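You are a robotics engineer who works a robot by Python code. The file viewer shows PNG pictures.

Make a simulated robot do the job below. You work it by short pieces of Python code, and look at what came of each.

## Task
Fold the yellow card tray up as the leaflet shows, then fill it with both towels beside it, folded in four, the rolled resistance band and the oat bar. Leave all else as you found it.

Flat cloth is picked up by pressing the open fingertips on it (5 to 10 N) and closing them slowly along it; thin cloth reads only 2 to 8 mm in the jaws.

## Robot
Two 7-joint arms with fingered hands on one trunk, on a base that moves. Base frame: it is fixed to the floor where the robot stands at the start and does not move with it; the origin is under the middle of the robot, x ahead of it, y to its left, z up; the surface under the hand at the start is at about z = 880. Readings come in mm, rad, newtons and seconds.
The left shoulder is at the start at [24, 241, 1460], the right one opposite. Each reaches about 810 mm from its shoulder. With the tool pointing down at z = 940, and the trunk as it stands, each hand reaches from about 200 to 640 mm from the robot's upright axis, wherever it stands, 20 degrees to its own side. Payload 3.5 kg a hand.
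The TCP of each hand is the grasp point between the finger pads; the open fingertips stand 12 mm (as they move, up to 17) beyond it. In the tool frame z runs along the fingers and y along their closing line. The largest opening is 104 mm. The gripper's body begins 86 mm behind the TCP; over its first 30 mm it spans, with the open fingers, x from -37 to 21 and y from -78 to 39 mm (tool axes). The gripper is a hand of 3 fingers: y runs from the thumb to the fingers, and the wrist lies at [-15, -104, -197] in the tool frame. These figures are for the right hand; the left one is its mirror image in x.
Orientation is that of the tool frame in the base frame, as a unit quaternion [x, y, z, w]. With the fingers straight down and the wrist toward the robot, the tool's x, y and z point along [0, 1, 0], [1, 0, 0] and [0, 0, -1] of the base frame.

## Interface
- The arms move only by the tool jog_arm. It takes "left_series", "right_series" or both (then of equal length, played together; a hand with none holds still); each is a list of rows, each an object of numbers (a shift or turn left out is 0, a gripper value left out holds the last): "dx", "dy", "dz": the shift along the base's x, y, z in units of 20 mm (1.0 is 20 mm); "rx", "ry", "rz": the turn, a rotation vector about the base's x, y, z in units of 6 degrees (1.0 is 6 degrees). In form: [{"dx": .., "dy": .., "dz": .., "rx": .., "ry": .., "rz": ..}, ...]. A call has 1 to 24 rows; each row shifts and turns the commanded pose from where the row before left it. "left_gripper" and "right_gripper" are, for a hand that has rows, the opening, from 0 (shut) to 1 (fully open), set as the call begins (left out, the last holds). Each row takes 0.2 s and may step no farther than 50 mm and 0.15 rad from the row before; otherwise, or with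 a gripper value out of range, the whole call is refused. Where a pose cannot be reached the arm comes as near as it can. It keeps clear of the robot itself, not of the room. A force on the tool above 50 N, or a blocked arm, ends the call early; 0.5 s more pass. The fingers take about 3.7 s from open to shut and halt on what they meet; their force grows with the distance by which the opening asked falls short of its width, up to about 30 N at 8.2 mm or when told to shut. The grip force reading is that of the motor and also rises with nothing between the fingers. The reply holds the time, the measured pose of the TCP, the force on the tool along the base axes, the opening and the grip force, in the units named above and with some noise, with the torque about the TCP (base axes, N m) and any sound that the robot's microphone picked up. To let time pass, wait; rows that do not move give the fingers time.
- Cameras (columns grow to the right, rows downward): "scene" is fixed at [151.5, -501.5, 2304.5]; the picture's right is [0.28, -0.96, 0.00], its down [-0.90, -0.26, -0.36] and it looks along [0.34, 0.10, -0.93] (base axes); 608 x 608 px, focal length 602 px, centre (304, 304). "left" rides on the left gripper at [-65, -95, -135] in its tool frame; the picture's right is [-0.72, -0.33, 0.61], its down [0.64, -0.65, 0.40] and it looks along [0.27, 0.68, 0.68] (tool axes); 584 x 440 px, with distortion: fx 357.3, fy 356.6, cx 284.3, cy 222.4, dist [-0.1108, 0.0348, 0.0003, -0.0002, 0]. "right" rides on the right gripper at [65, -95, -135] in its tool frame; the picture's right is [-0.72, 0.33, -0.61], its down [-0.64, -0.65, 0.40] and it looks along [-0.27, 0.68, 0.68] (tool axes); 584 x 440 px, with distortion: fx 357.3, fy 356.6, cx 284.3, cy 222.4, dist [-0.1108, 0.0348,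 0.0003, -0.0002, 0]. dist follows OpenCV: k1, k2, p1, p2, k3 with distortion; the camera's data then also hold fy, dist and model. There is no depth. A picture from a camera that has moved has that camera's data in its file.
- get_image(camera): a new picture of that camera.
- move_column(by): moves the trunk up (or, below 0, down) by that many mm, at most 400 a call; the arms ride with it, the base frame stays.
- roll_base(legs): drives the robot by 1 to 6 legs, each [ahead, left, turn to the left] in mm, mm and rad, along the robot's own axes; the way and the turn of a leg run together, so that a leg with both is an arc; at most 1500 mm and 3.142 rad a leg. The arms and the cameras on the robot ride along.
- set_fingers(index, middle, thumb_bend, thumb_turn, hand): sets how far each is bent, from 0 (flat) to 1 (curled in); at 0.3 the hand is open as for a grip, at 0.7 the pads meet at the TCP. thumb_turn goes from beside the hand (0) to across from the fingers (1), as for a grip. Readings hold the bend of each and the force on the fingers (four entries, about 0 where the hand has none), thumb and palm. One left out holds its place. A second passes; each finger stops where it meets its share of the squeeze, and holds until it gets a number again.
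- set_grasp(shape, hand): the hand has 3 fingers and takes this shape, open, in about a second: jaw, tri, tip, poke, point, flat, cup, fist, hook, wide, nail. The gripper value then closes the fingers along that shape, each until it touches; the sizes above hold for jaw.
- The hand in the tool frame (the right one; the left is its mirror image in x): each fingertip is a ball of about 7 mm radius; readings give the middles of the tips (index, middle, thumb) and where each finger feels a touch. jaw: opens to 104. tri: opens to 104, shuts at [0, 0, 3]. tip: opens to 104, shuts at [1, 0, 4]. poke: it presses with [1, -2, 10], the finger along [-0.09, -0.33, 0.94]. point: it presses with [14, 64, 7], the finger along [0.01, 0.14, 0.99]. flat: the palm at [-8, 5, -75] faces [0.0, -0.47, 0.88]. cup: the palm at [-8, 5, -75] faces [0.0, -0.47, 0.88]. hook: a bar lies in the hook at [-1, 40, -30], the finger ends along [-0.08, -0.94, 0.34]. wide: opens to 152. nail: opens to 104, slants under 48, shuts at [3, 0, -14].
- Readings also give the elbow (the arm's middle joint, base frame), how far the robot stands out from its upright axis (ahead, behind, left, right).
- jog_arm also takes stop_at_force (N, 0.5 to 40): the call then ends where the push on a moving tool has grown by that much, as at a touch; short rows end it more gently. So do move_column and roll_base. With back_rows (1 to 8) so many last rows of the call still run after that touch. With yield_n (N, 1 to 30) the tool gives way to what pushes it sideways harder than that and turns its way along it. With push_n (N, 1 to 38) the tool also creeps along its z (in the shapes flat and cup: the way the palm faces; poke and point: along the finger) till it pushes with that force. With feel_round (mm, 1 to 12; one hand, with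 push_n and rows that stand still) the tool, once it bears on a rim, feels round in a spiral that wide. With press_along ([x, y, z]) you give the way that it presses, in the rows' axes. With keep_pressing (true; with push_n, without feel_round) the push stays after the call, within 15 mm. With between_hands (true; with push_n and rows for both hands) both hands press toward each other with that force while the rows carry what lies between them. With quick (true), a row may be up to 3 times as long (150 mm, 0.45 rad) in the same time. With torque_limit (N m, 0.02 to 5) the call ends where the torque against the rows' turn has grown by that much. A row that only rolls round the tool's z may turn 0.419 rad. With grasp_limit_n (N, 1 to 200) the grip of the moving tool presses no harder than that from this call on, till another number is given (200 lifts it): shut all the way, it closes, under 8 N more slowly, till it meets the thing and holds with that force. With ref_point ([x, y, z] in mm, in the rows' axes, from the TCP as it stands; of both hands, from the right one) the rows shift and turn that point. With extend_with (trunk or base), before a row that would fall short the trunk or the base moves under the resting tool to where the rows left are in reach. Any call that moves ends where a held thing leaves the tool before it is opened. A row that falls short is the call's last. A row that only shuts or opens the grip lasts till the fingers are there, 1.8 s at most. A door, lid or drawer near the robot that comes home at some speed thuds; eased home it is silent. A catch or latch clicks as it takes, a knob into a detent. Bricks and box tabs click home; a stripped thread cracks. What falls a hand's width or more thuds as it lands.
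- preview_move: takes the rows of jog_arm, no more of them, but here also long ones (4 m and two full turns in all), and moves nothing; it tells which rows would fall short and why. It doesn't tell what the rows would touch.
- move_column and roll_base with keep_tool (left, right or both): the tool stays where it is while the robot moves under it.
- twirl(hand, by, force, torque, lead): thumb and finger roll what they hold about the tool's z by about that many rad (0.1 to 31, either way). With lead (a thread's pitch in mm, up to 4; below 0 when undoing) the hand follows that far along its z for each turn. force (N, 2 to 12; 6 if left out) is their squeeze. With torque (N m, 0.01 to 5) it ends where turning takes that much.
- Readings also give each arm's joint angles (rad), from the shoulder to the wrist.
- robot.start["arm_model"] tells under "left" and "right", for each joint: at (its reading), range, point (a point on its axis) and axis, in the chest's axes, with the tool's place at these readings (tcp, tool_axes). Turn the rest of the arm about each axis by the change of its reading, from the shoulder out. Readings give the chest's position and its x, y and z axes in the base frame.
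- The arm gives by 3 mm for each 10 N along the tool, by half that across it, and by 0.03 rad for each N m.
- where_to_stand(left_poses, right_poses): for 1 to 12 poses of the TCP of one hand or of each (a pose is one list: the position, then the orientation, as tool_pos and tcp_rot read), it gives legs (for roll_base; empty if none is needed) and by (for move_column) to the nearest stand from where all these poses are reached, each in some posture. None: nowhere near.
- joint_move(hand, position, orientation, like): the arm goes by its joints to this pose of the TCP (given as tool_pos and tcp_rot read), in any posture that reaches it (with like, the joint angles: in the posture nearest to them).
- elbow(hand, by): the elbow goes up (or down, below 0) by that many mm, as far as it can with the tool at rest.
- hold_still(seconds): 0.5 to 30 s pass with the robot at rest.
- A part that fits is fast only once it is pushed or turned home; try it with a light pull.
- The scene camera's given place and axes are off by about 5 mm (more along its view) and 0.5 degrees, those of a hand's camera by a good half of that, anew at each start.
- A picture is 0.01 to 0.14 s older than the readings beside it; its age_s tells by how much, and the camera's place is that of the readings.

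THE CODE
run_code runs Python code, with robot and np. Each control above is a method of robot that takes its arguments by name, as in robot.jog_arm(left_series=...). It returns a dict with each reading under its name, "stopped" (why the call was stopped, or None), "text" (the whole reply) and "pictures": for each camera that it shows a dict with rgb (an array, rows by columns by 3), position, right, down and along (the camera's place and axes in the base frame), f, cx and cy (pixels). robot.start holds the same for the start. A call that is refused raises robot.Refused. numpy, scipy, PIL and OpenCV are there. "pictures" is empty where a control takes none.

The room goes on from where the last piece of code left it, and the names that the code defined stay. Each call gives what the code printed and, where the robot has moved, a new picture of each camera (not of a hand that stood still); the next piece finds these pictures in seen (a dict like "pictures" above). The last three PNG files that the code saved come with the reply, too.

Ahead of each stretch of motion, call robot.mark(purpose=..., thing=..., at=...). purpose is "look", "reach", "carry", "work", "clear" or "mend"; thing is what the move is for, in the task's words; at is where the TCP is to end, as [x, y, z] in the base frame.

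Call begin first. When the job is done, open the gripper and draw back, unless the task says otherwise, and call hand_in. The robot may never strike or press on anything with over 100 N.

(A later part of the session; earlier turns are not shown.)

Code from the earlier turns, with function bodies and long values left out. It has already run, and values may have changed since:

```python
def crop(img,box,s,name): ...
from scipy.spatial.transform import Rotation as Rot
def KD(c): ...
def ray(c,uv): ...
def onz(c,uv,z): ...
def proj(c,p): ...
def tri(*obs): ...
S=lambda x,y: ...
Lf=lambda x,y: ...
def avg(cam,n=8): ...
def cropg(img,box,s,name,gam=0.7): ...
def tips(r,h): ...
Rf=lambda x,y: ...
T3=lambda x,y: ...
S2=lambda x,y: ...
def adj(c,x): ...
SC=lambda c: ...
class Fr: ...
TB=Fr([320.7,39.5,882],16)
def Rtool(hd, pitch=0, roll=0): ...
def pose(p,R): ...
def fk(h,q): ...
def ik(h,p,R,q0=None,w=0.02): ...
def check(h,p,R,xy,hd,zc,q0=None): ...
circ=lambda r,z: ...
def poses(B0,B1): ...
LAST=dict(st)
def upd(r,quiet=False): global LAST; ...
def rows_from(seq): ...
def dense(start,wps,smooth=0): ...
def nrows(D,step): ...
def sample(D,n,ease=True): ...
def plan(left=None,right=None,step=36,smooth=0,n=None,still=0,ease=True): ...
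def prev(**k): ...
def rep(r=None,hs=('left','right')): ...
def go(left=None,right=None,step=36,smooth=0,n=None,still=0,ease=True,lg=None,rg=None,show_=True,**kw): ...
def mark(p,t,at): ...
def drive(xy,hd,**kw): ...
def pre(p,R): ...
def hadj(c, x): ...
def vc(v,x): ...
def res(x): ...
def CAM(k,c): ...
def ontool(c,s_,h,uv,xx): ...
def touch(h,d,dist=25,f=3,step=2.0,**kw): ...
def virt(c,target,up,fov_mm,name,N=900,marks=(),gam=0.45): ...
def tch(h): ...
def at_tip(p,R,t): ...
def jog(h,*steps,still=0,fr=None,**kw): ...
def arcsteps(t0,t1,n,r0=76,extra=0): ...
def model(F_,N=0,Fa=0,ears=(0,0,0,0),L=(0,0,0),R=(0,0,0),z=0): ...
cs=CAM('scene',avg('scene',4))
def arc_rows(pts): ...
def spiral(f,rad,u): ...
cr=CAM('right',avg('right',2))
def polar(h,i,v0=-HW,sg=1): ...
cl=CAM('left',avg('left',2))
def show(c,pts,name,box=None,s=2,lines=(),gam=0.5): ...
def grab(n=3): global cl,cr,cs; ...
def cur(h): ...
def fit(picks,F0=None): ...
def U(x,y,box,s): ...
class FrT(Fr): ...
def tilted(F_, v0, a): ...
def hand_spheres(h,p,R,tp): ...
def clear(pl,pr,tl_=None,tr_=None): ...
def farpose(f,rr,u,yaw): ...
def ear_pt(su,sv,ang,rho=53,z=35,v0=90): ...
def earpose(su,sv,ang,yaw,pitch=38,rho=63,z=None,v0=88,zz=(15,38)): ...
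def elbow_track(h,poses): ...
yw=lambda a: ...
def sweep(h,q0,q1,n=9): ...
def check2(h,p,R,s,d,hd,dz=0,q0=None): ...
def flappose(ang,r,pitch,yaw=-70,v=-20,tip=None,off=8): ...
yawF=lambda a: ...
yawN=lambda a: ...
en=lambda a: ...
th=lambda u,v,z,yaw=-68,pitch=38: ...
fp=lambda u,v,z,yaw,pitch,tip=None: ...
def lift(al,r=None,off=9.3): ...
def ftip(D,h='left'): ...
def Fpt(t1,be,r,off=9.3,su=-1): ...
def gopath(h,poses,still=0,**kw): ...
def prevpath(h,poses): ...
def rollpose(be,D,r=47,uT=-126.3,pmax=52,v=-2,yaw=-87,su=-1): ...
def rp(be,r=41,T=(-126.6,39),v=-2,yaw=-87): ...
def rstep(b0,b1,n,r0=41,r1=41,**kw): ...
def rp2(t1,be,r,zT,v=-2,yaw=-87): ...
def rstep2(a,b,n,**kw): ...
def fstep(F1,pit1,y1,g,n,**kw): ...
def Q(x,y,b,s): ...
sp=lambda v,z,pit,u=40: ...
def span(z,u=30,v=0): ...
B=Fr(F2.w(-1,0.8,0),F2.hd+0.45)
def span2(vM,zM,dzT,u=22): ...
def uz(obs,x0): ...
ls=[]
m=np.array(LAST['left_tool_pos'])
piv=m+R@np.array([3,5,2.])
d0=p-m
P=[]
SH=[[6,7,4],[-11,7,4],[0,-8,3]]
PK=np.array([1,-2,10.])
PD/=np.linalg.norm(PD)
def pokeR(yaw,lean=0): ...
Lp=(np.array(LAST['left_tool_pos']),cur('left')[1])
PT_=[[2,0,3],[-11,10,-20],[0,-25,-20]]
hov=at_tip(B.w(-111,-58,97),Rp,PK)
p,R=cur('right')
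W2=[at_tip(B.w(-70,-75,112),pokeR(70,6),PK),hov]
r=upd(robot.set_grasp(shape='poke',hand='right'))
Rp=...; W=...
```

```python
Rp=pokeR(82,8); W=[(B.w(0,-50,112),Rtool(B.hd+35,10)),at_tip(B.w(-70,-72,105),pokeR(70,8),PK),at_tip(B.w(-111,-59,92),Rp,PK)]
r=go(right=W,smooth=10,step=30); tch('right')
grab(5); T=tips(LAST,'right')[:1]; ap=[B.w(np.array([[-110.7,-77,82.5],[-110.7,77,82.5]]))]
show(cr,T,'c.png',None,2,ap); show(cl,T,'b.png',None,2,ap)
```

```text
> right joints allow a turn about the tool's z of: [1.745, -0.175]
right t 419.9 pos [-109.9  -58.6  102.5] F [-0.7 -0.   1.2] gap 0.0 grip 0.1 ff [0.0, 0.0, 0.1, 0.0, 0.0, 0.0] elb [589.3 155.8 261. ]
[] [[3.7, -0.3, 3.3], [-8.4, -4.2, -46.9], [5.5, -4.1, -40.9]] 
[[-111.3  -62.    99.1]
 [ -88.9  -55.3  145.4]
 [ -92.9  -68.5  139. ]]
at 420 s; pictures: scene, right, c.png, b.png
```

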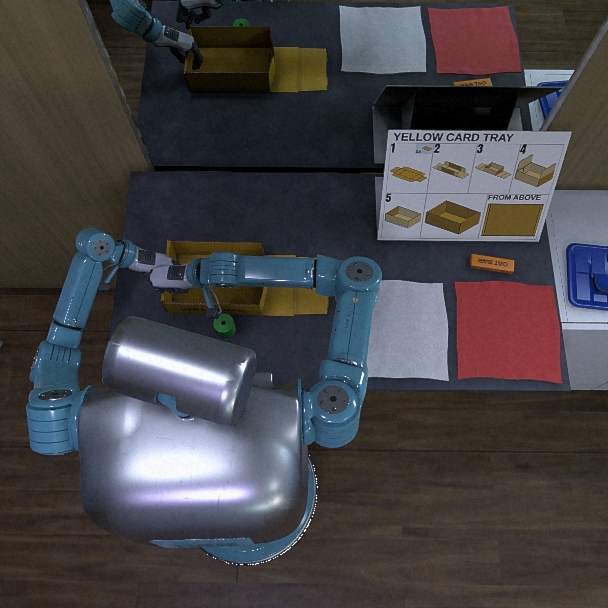

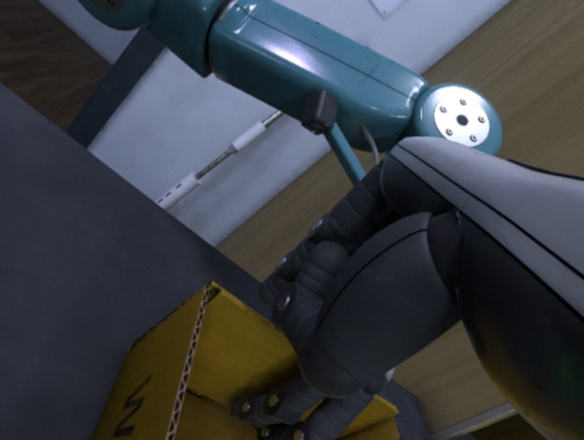

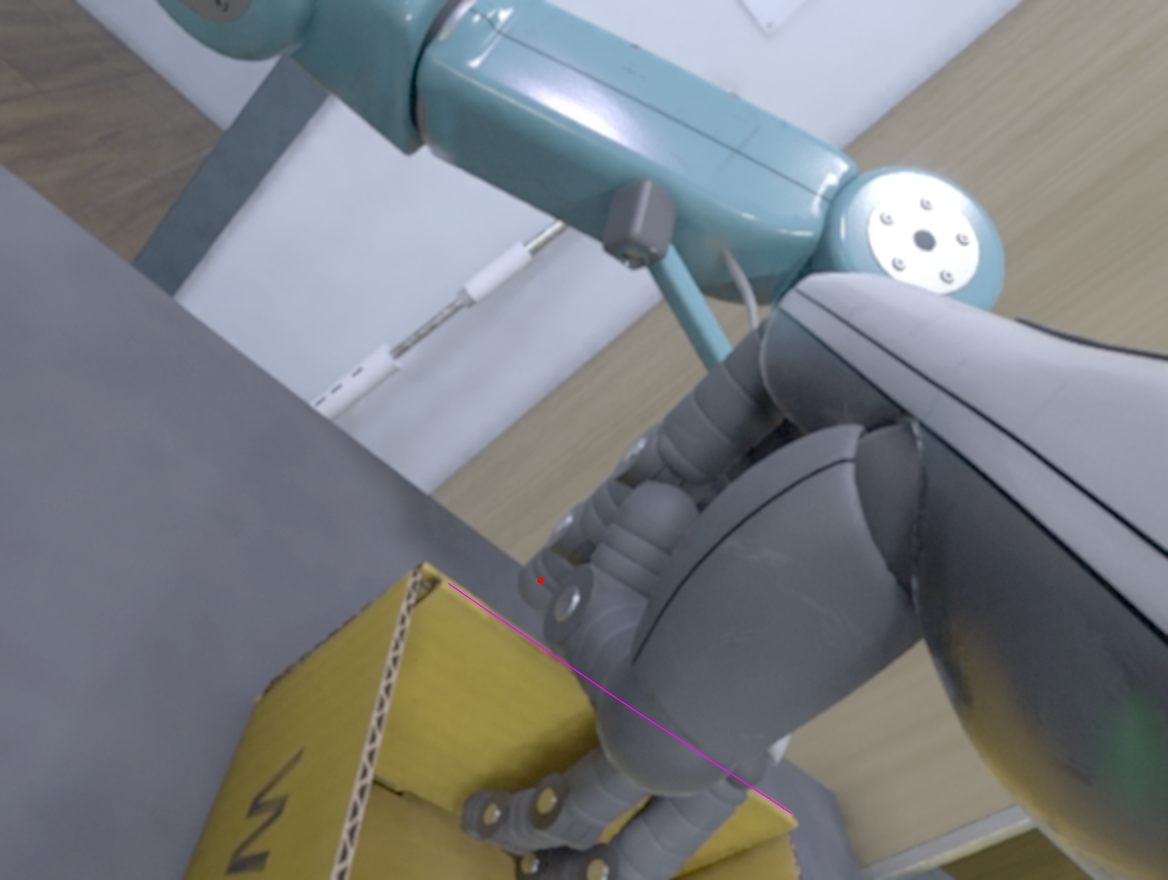

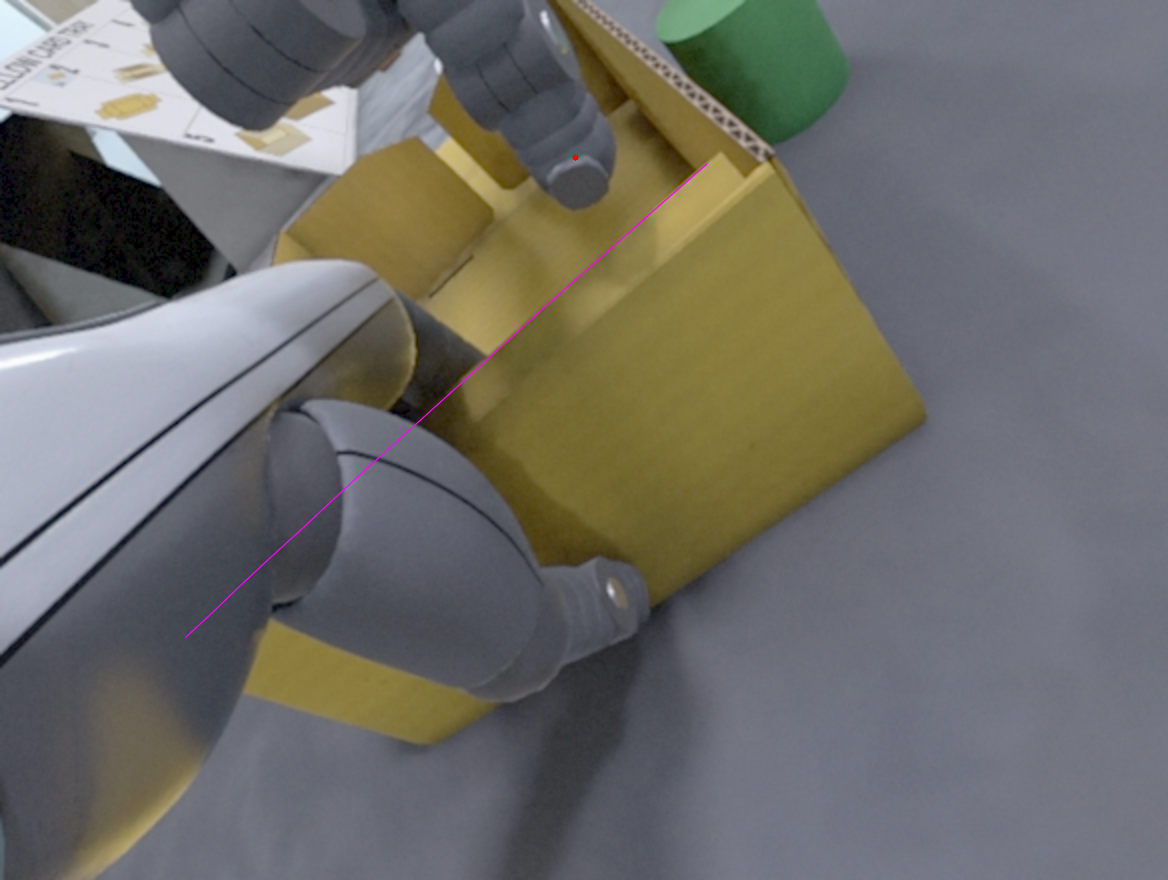

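```python
import inspect
mark('work','yellow card tray: press left end wall top down',np.array(LAST['right_tool_pos'])+[0,0,-13])
r=touch('right',[0,0,-1],dist=16,f=4)
tch('right'); rep(LAST,['left'])
print([l for l in r['text'].split('\n') if l.startswith('at ')])
if r['stopped']:
    r=upd(robot.jog_arm(right_series=[{'dx':0.}]*10,push_n=15,press_along=[0,0,-1])); rep(r); tch('right'); print([l for l in r['text'].split('\n') if l.startswith('at ')], [k for k in r.keys()])
```

```text
STOP stopped in row 8 (right hand): the force on the tool changed by as much as was asked; the commanded pose now lies on the row's line, as far along as the tool got
  > right joints allow a turn about the tool's z of: [1.92, -0.175]
  > stopped in row 8 (right hand): the force on the tool changed by as much as was asked; the commanded pose now lies on the row's line, as far along as the tool got
right t 422.1 pos [-110.1  -59.1   90.6] F [-1.1  0.3  3.4] gap 0.0 grip 0.1 ff [1.8, 0.0, 0.0, 0.0, 0.0, 0.0] elb [588.7 153.9 254. ]
['right_touch: [[3.3, -1.5, 7.9], -, -]'] [[1.3, -0.9, 2.5], [-8.4, -4.2, -46.9], [5.5, -4.1, -40.9]] 
[[-110.3  -60.2   87.9]
 [ -89.1  -55.8  133.4]
 [ -93.1  -69.   127.1]]
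STOP stopped in row 8 (right hand): the force on the tool changed by as much as was asked; the commanded pose now lies on the row's line, as far along as the tool got
  > right joints allow a turn about the tool's z of: [1.92, -0.175]
  > stopped in row 8 (right hand): the force on the tool changed by as much as was asked; the commanded pose now lies on the row's line, as far along as the tool got
left t 422.1 pos [-119.8   -1.9   20.1] F [-1.   0.6  1. ] gap 11.8 grip 20.0 ff [11.7, 4.3, 0.0, 0.0, 16.3, 0.1] elb [-69.1  22.2 125. ]
[]
  > right joints allow a turn about the tool's z of: [1.92, -0.175]
left t 424.6 pos [-119.9   -1.9   20.2] F [-0.2  1.8  0.5] gap 11.8 grip 19.9 ff [11.8, 4.5, 0.0, 0.0, 15.9, 0.1] elb [-69.1  22.2 125. ]
right t 424.6 pos [-112.4  -59.1   86.9] F [-5.9  0.6 16. ] gap 0.0 grip 0.2 ff [15.1, 0.0, 0.1, 0.0, 0.0, 0.1] elb [588.2 152.1 250. ]
['right_touch: [[2.3, -1.1, 5.8], -, -]'] [[1.7, 2.2, 4.0], [-8.4, -4.2, -46.9], [5.5, -4.1, -40.9]] 
[[-116.1  -60.1   83.9]
 [ -90.9  -55.8  129.5]
 [ -94.9  -69.   123.2]]
[] ['stopped', 'text', 'clock', 'left_tool_pos', 'left_tcp_rot', 'left_ft_force', 'left_mean force', 'left_ft_torque', 'left_finger_gap', 'left_grip_force', 'left_shape', 'left_bend', 'left_finger forces', 'left_fingertips', 'left_touch', 'left_joint angles', 'left_elbow', 'right_tool_pos', 'right_tcp_rot', 'right_ft_force', 'right_mean force', 'right_ft_torque', 'right_finger_gap', 'right_grip_force', 'right_shape', 'right_bend', 'right_finger forces', 'right_fingertips', 'right_touch', 'right_joint angles', 'right_elbow', "right joints allow a turn about the tool's z of", 'trunk travel left (down, up)', 'robot x, y, heading', 'stands out', 'chest position', 'chest axes', 'pictures']
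at 425 s; pictures: scene, right
```

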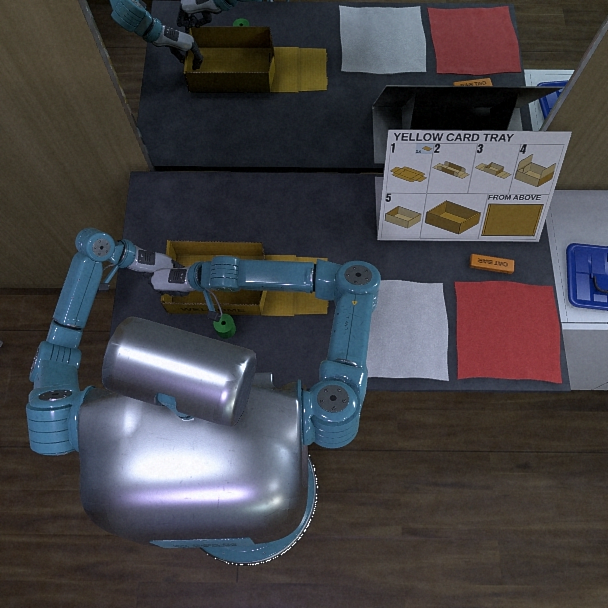

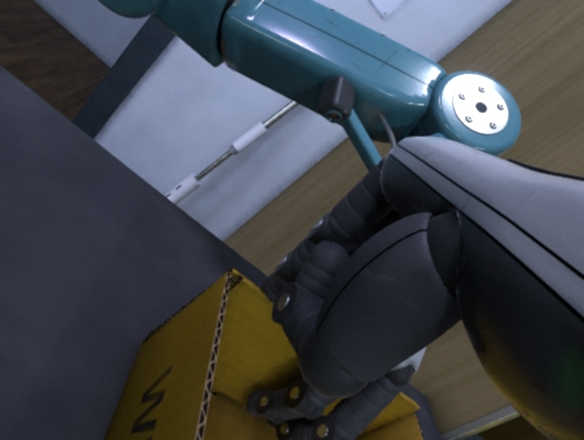

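```python
grab(2)
show(cr,[], 'a.png', box=(150,230,420,440), s=4)
show(cl,[], 'b.png', s=2)
```

```text
at 425 s; pictures: a.png, b.png
```

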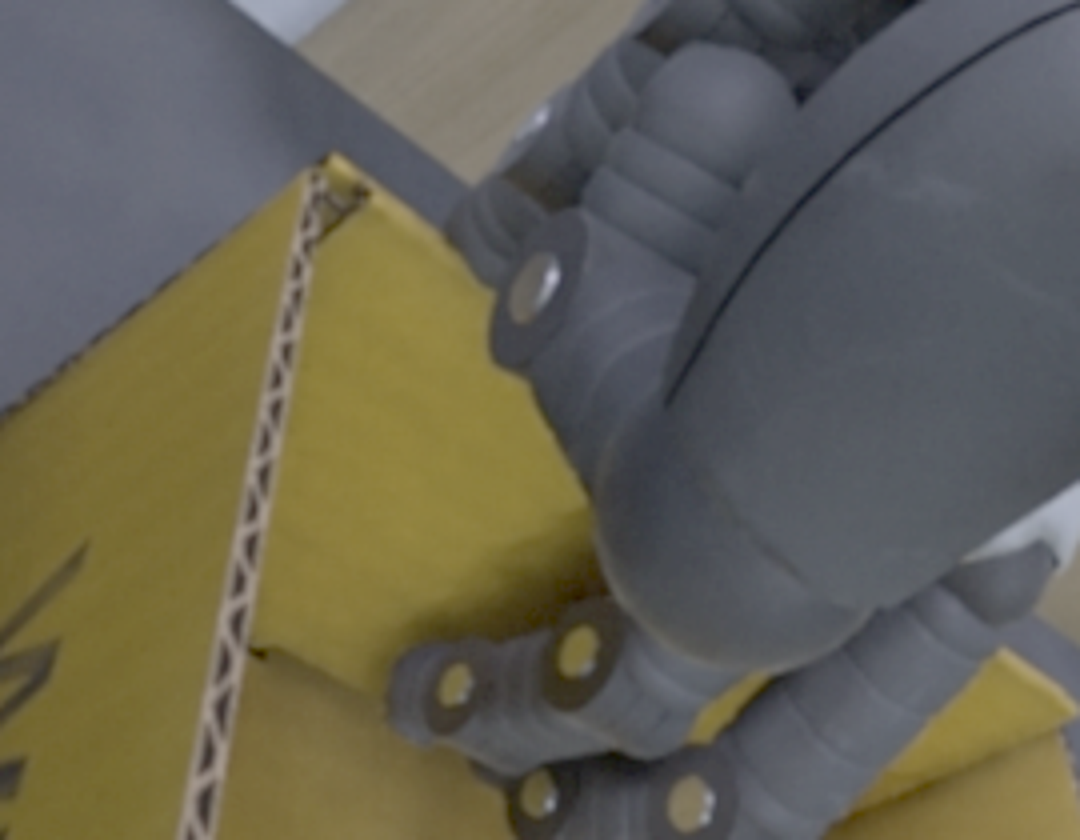

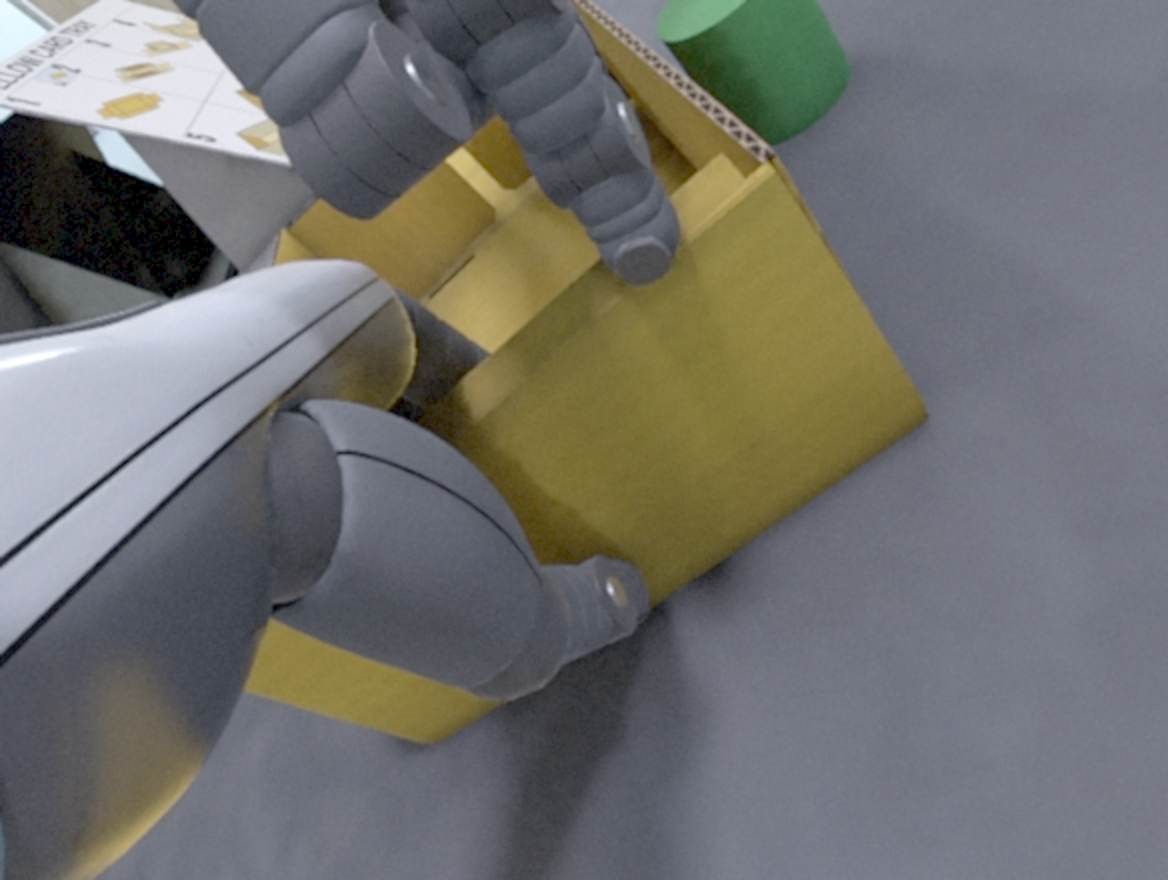

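```python
print([k for k in LAST.keys() if not k.startswith(('left_','right_'))])
Bq=Fr(B.w(1.5,0,0),B.hd) 
show(cr,[], 'a.png', box=(190,250,290,430), s=6)
show(cl,[], 'b.png', box=(300,50,420,170), s=8)
print(B.l(cr['position']),B.l(cl['position']))
```

```text
['stopped', 'text', 'clock', 'trunk travel left (down, up)', 'robot x, y, heading', 'stands out', 'chest position', 'chest axes', 'pictures', 'arm_model', "left joints allow a turn about the tool's z of", "right joints allow a turn about the tool's z of", 'stopped in row 8 (left hand)', 'stopped in row 11 (right hand)', 'stopped in row 8 (right hand)', 'stopped in row 7 (right hand)', 'stopped in row 6 (right hand)', 'left hand out of reach, approached as far as the arm can', 'right hand out of reach, approached as far as the arm can', 'cut short', 'stopped in row 4 (left hand)', 'stopped in row 5 (right hand)', 'stopped in row 3 (right hand)']
[  13.8 -148.   172. ] [-219.5  -69.   145.6]
at 425 s; pictures: a.png, b.png
```

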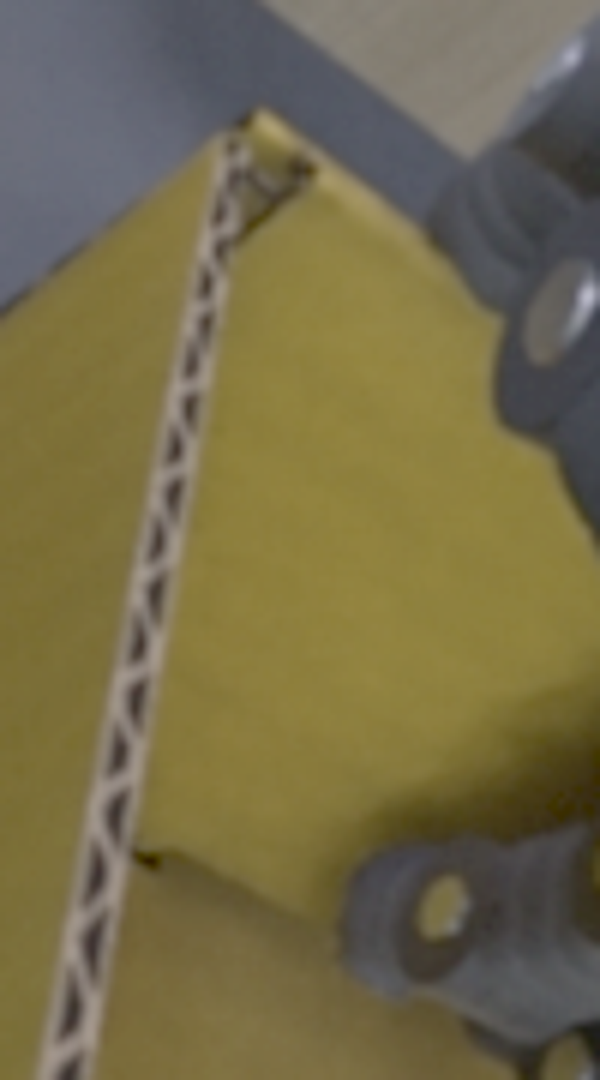

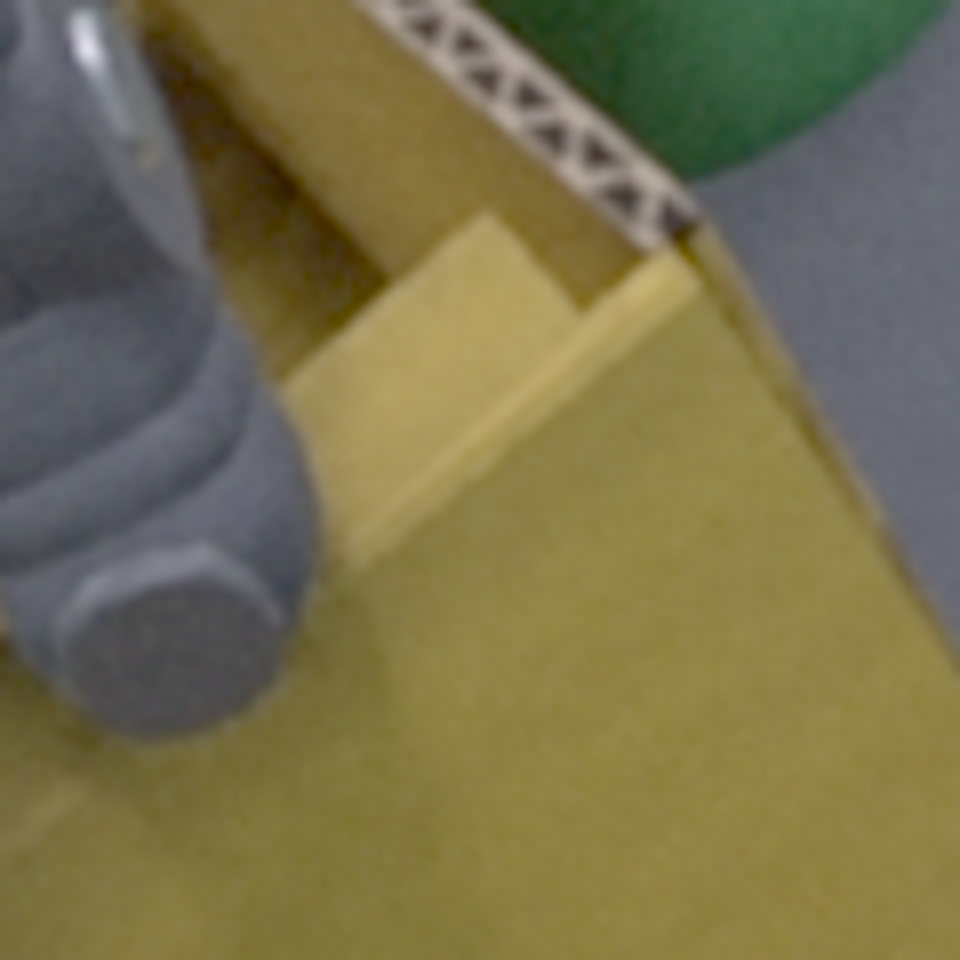

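```python
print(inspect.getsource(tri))
bl=(300,50,420,170); br=(190,250,290,430)
for nm,a,b in [('roll inner top',(490,215),(315,168)),('outer top inner',(668,250),(252,118)),('outer top outer',(700,285),(257,106))]:
    try:
        x=tri(cl,Q(*a,bl,8),cr,Q(*b,br,6))
    except Exception as e:
        x=tri([(cl,Q(*a,bl,8)),(cr,Q(*b,br,6))])
    print(nm,x if not isinstance(x,np.ndarray) else B.l(x))
def onv(c,uv,v):
    p0=B.l(onz(c,uv,882+0)); p1=B.l(c['position']); t=(v-p1[1])/(p0[1]-p1[1]); return p1+t*(p0-p1)
print('right cam on v=-77: roll inner',onv(cr,Q(315,168,br,6),-77),' bottom corner',onv(cr,Q(148,858,br,6),-76.5))
for q in [(148,858),(160,850),(200,865),(330,930)]: print(q,B.l(onz(cr,Q(*q,br,6),882)))
```

```text
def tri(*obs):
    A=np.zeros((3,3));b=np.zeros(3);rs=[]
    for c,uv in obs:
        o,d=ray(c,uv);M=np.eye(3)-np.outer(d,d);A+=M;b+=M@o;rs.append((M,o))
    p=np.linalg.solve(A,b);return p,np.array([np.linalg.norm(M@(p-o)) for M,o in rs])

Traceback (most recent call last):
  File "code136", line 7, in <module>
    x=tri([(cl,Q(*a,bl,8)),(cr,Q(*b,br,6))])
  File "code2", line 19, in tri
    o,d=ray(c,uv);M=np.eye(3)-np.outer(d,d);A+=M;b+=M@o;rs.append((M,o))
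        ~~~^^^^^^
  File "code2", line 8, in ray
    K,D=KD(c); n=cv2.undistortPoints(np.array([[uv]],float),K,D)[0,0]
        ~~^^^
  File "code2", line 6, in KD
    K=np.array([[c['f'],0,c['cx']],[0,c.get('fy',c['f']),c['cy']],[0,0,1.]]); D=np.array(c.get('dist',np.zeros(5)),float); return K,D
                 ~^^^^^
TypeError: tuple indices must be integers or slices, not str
at 425 s; pictures: none, as the robot has not moved
```

```python
for nm,a,b in [('roll inner top',(490,215),(315,168)),('outer top inner',(668,250),(252,118)),('outer top outer',(700,285),(257,106))]:
    x,e=tri((cl,Q(*a,bl,8)),(cr,Q(*b,br,6))); print(nm,B.l(x),e)
def onv(c,uv,v):
    p0=B.l(onz(c,uv,882+0)); p1=B.l(c['position']); t=(v-p1[1])/(p0[1]-p1[1]); return p1+t*(p0-p1)
print('right cam on v=-77: roll inner',onv(cr,Q(315,168,br,6),-77),' bottom corner',onv(cr,Q(148,858,br,6),-76.5))
for q in [(148,858),(160,850),(200,865),(330,930)]: print(q,B.l(onz(cr,Q(*q,br,6),882)))
```

```text
roll inner top [-110.5  -79.4   82.1] [0.5 0.5]
outer top inner [-115.8  -83.6   78.6] [0.5 0.5]
outer top outer [-118.2  -83.2   78. ] [0.8 0.8]
right cam on v=-77: roll inner [-113.9  -77.    79.6]  bottom corner [-58.5 -76.5  70.8]
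(148, 858) [-108.9  -26.5    0. ]
(160, 850) [-110.4  -25.2    0. ]
(200, 865) [-111.1  -19.8    0. ]
(330, 930) [-111.3   -1.2    0. ]
at 425 s; pictures: none, as the robot has not moved
```

```python
r=upd(robot.jog_arm(left_series=[{'dx':0.}]*4,left_gripper=0,grasp_limit_n=7)); rep(r); tch('left'); tch('right')
def roll_corner():
    grab(2); show(cl,[],'b.png',box=(300,50,420,170),s=8); show(cr,[],'a.png',box=(190,250,290,430),s=6)
roll_corner()
```

```text
> left joints allow a turn about the tool's z of: [2.443, -1.396]
left t 425.9 pos [-119.8   -2.2   20.4] F [0.3 0.4 1.2] gap 12.3 grip 7.0 ff [3.5, 1.4, 0.0, 0.0, 4.5, 0.0] elb [-69.1  22.2 126. ]
right t 425.9 pos [-112.2  -58.9   87. ] F [-6.1  2.3 14.6] gap 0.0 grip 0.1 ff [14.2, 0.0, 0.1, 0.0, 0.0, 0.0] elb [588.2 152.1 249. ]
['left_touch: [[-5.8, 11.3, 4.7], [10.2, 11.6, 2.5], [-0.8, 1.9, 1.8]]'] [[-6.3, 15.7, 4.5], [11.4, 17.6, 3.5], [-0.3, -3.4, 1.1]] 
[[-103.4   -7.5   17.3]
 [-102.7   10.3   18.4]
 [-123.    -2.7   19. ]]
['right_touch: [[2.6, -0.9, 5.9], -, -]'] [[2.9, 1.4, 3.8], [-8.4, -4.2, -46.9], [5.5, -4.1, -40.9]] 
[[-115.2  -61.3   83.8]
 [ -90.6  -55.7  129.6]
 [ -94.7  -68.9  123.3]]
at 426 s; pictures: scene, b.png, a.png
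```

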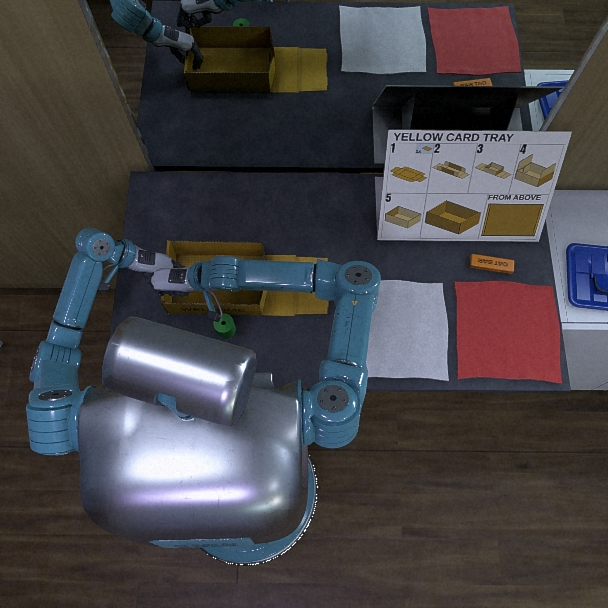

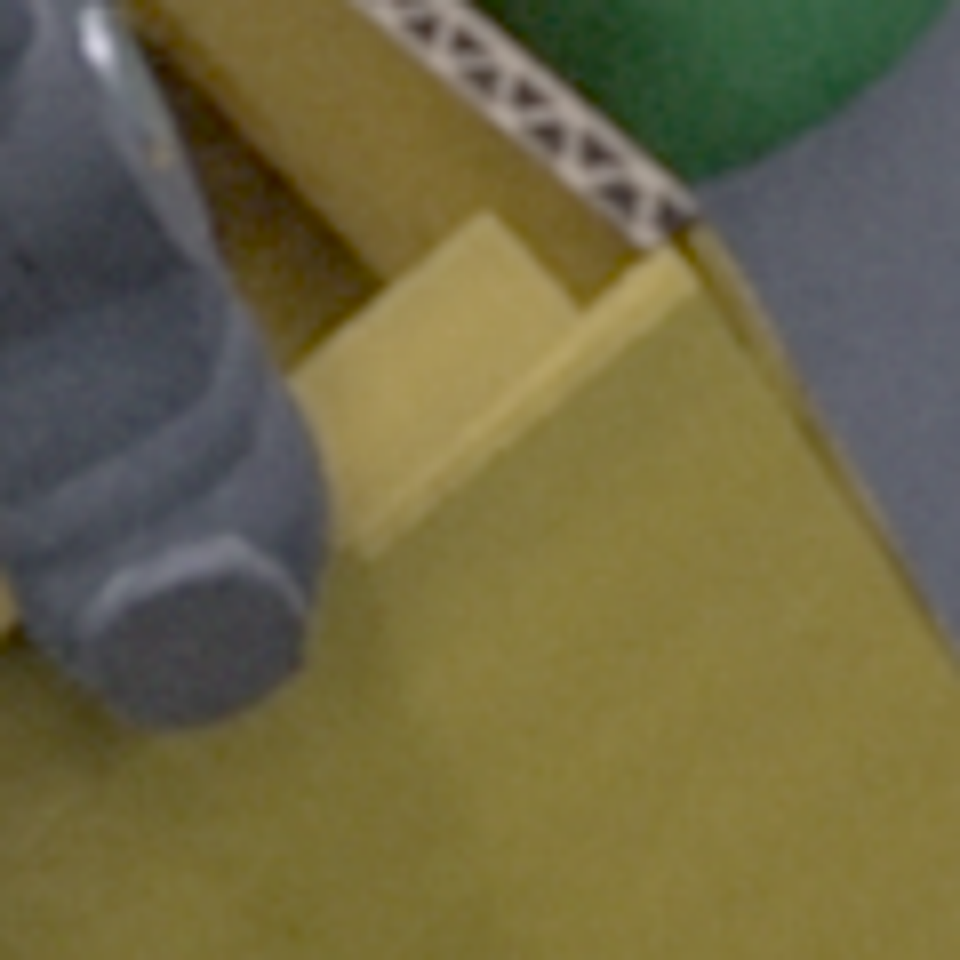

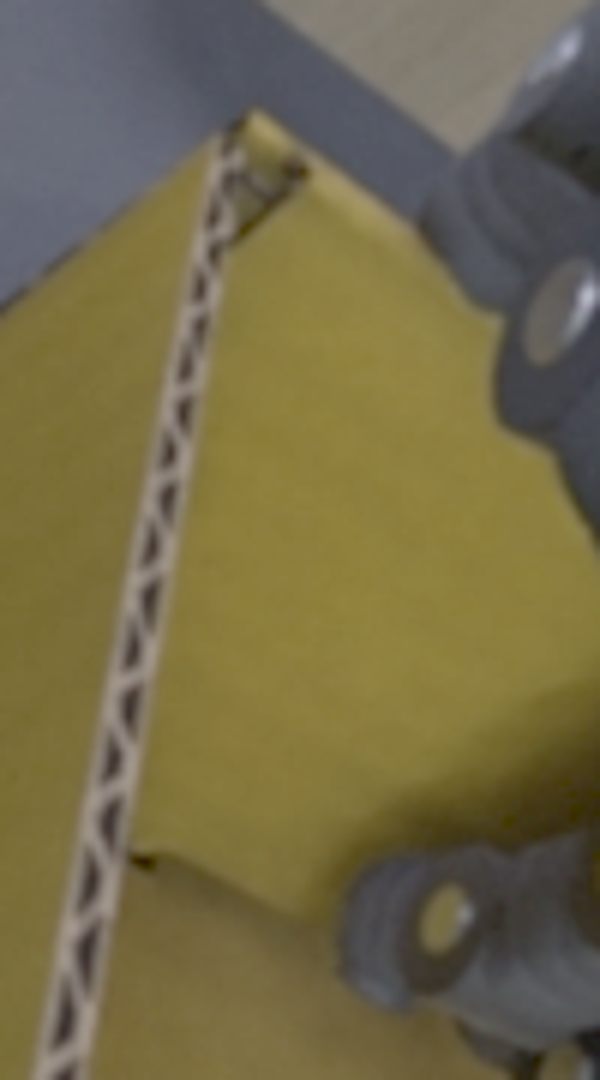

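```python
p,R=cur('right'); print(B.l(p))
tipc=np.array([1.5,-0.6,2.8])
tgt=lambda u,z:at_tip(B.w(u,-58,z),Rp,tipc)
r=gopath('right',[tgt(-111.5,86),tgt(-110.5,91.5),tgt(-108,92)],still=1)
r=touch('right',[0,0,-1],dist=10,f=4,step=1.5); tch('right')
```

```text
[-110.6  -59.5   79. ]
  > right joints allow a turn about the tool's z of: [1.92, -0.175]
right t 426.9 pos [-106.3  -55.5   95.5] F [-0.7 -0.   0.9] gap 0.0 grip 0.0 ff [0.0, 0.0, 0.1, 0.0, 0.0, 0.1] elb [589.3 155.9 260. ]
[] [[2.5, -1.7, 2.9], [-8.4, -4.2, -46.9], [5.5, -4.1, -40.9]] 
[[-106.   -57.9   92.1]
 [ -85.8  -51.7  138.5]
 [ -89.8  -64.9  132.4]]
STOP stopped in row 7 (right hand): the force on the tool changed by as much as was asked; the commanded pose now lies on the row's line, as far along as the tool got
  > right joints allow a turn about the tool's z of: [1.92, -0.175]
  > stopped in row 7 (right hand): the force on the tool changed by as much as was asked; the commanded pose now lies on the row's line, as far along as the tool got
right t 428.9 pos [-106.8  -55.7   88.8] F [-0.1  0.2  1.8] gap 0.0 grip 0.2 ff [0.1, 0.0, 0.1, 0.0, 0.0, 0.0] elb [589.  154.9 255. ]
[] [[1.9, 2.2, 3.6], [-8.4, -4.2, -46.9], [5.5, -4.1, -40.9]] 
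[[-110.3  -57.    86.1]
 [ -86.3  -52.   131.8]
 [ -90.3  -65.2  125.7]]
at 429 s; pictures: scene, right
```

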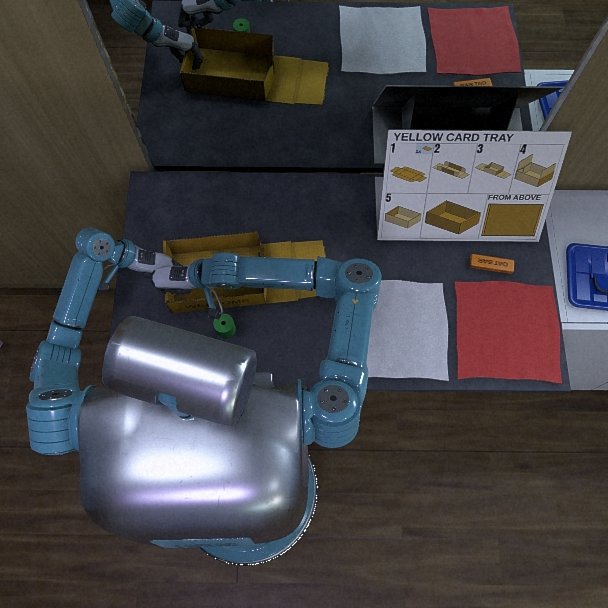

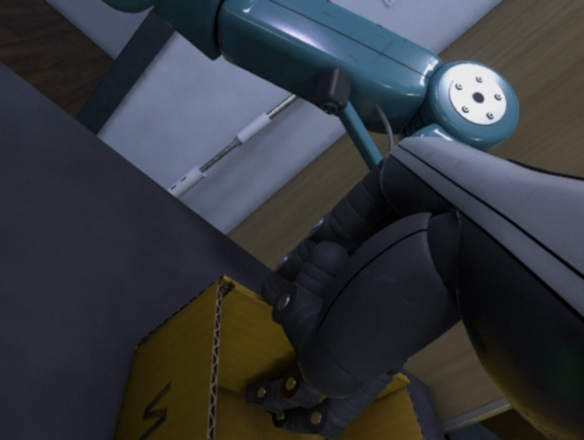

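```python
grab(3); rep(LAST); tch('left')
show(cl,[],'b.png',s=2); show(cr,[],'a.png',box=(100,240,430,440),s=4); show(cs,[],'c.png',box=(140,210,350,345),s=5)
```

```text
STOP stopped in row 7 (right hand): the force on the tool changed by as much as was asked; the commanded pose now lies on the row's line, as far along as the tool got
  > right joints allow a turn about the tool's z of: [1.92, -0.175]
  > stopped in row 7 (right hand): the force on the tool changed by as much as was asked; the commanded pose now lies on the row's line, as far along as the tool got
left t 428.9 pos [-119.7   -2.    20.4] F [-0.2  0.2  0.4] gap 12.3 grip 7.1 ff [3.7, 0.5, 0.0, 0.0, 4.3, 0.0] elb [-69.   22.2 125. ]
right t 428.9 pos [-106.8  -55.7   88.8] F [-0.1  0.2  1.8] gap 0.0 grip 0.2 ff [0.1, 0.0, 0.1, 0.0, 0.0, 0.0] elb [589.  154.9 255. ]
['left_touch: [[-6.3, 11.3, 3.9], [10.7, 10.9, 2.6], [-0.4, 1.7, 1.9]]'] [[-6.2, 17.4, 4.1], [10.5, 17.6, 3.4], [-0.5, -4.1, 0.7]] 
[[-101.6   -7.    17.9]
 [-102.6    9.6   18.5]
 [-123.7   -2.7   19.3]]
at 429 s; pictures: b.png, a.png, c.png
```

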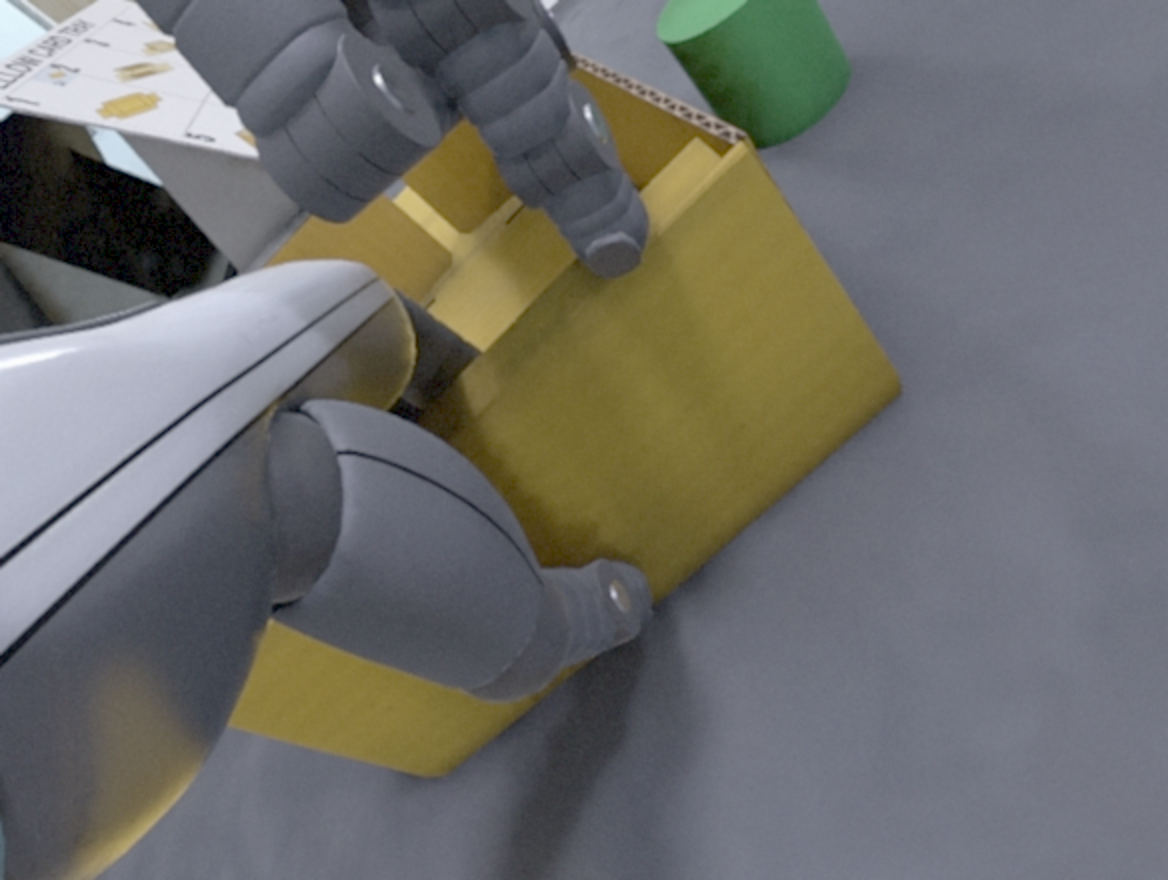

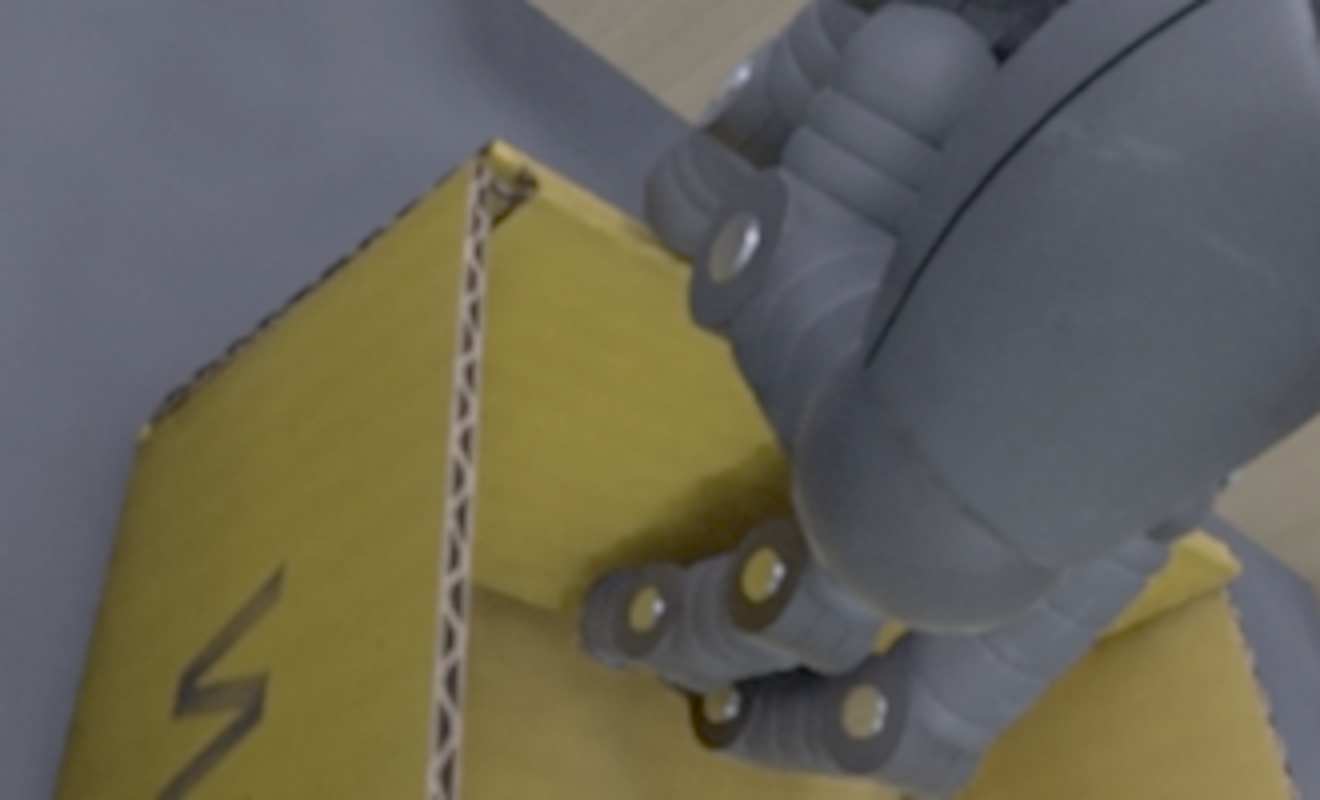

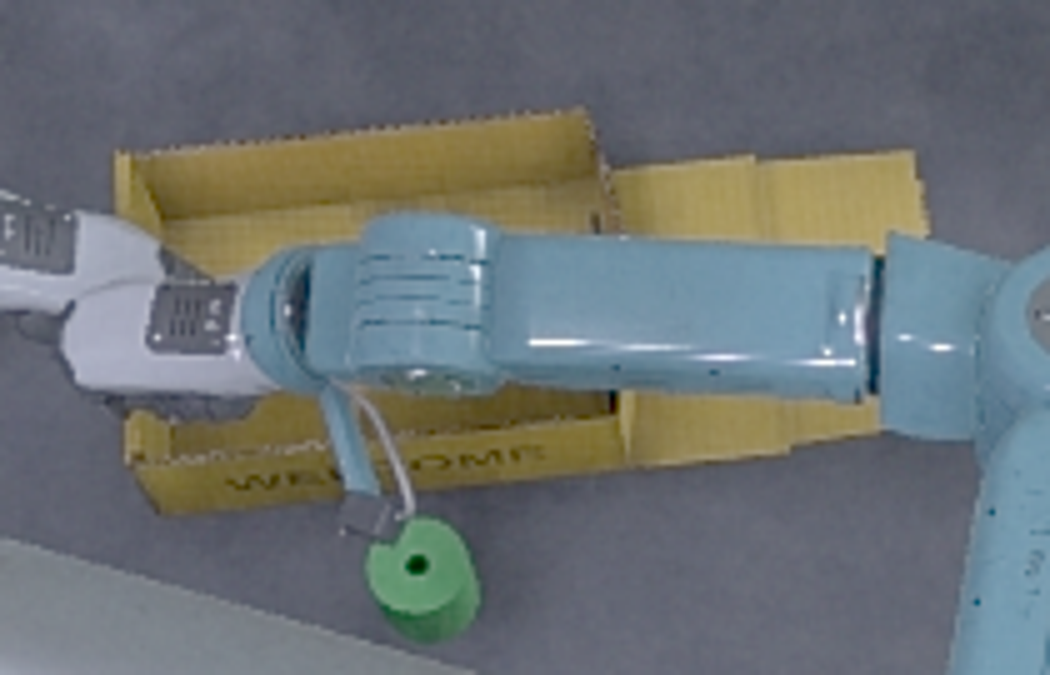

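```python
b0=(0,0,584,440); b1=(100,240,430,440); b2=(140,210,350,345)
Bn=fit([(cl,(-117.8,-83,-1.2),Q(902,390,b0,2),1),(cl,(-117.8,83,-1.2),Q(440,778,b0,2),1),(cr,(-116.7,-84.5,-1.2),Q(140,436,b1,4),1),
 (cs,(116.7+78.5+8+75,76.5,0),Q(914,150,b2,5),1),(cs,(116.7+78.5,83,0),Q(753,156,b2,5),1),(cs,(116.7+78.5,-83,0),Q(789,452,b2,5),1)])
B=FRM=Bn
x,e=tri((cl,Q(698,138,b0,2)),(cr,Q(537,182,b1,4))); print('apex near',B.l(x),e)
x,e=tri((cl,Q(752,151,b0,2)),(cr,Q(496,139,b1,4))); print('outer top near',B.l(x),e)
print('far apex',onv(cr,Q(1225,580,b1,4),78))
tch('right'); tch('left')
show(cl,[],'b.png',s=2,lines=model(B,88,88,(90,90,84,84),L=(91,62,118)))
show(cr,[],'a.png',box=b1,s=4,lines=model(B,88,88,(90,90,84,84),L=(91,62,118)))
```

```text
fit [256.5 283.6   0. ] 22.55 res [-2.4  0.4 -0.6 -0.7 -2.  -2.6 -0.9 -0.1 -0.5 -0.3 -0.6 -0.5]
apex near [-111.2  -80.5   81.8] [0.5 0.5]
outer top near [-119.2  -84.    77.4] [1.2 1.2]
far apex [-109.    78.    78.9]
[] [[1.9, 2.2, 3.6], [-8.4, -4.2, -46.9], [5.5, -4.1, -40.9]] 
[[-118.8  -58.    86.1]
 [ -94.3  -55.8  131.8]
 [ -99.9  -68.5  125.7]]
['left_touch: [[-6.3, 11.3, 3.9], [10.7, 10.9, 2.6], [-0.4, 1.7, 1.9]]'] [[-6.2, 17.4, 4.1], [10.5, 17.6, 3.4], [-0.5, -4.1, 0.7]] 
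[[-104.1   -9.4   17.9]
 [-103.1    7.3   18.5]
 [-125.5   -2.5   19.3]]
at 429 s; pictures: b.png, a.png
```

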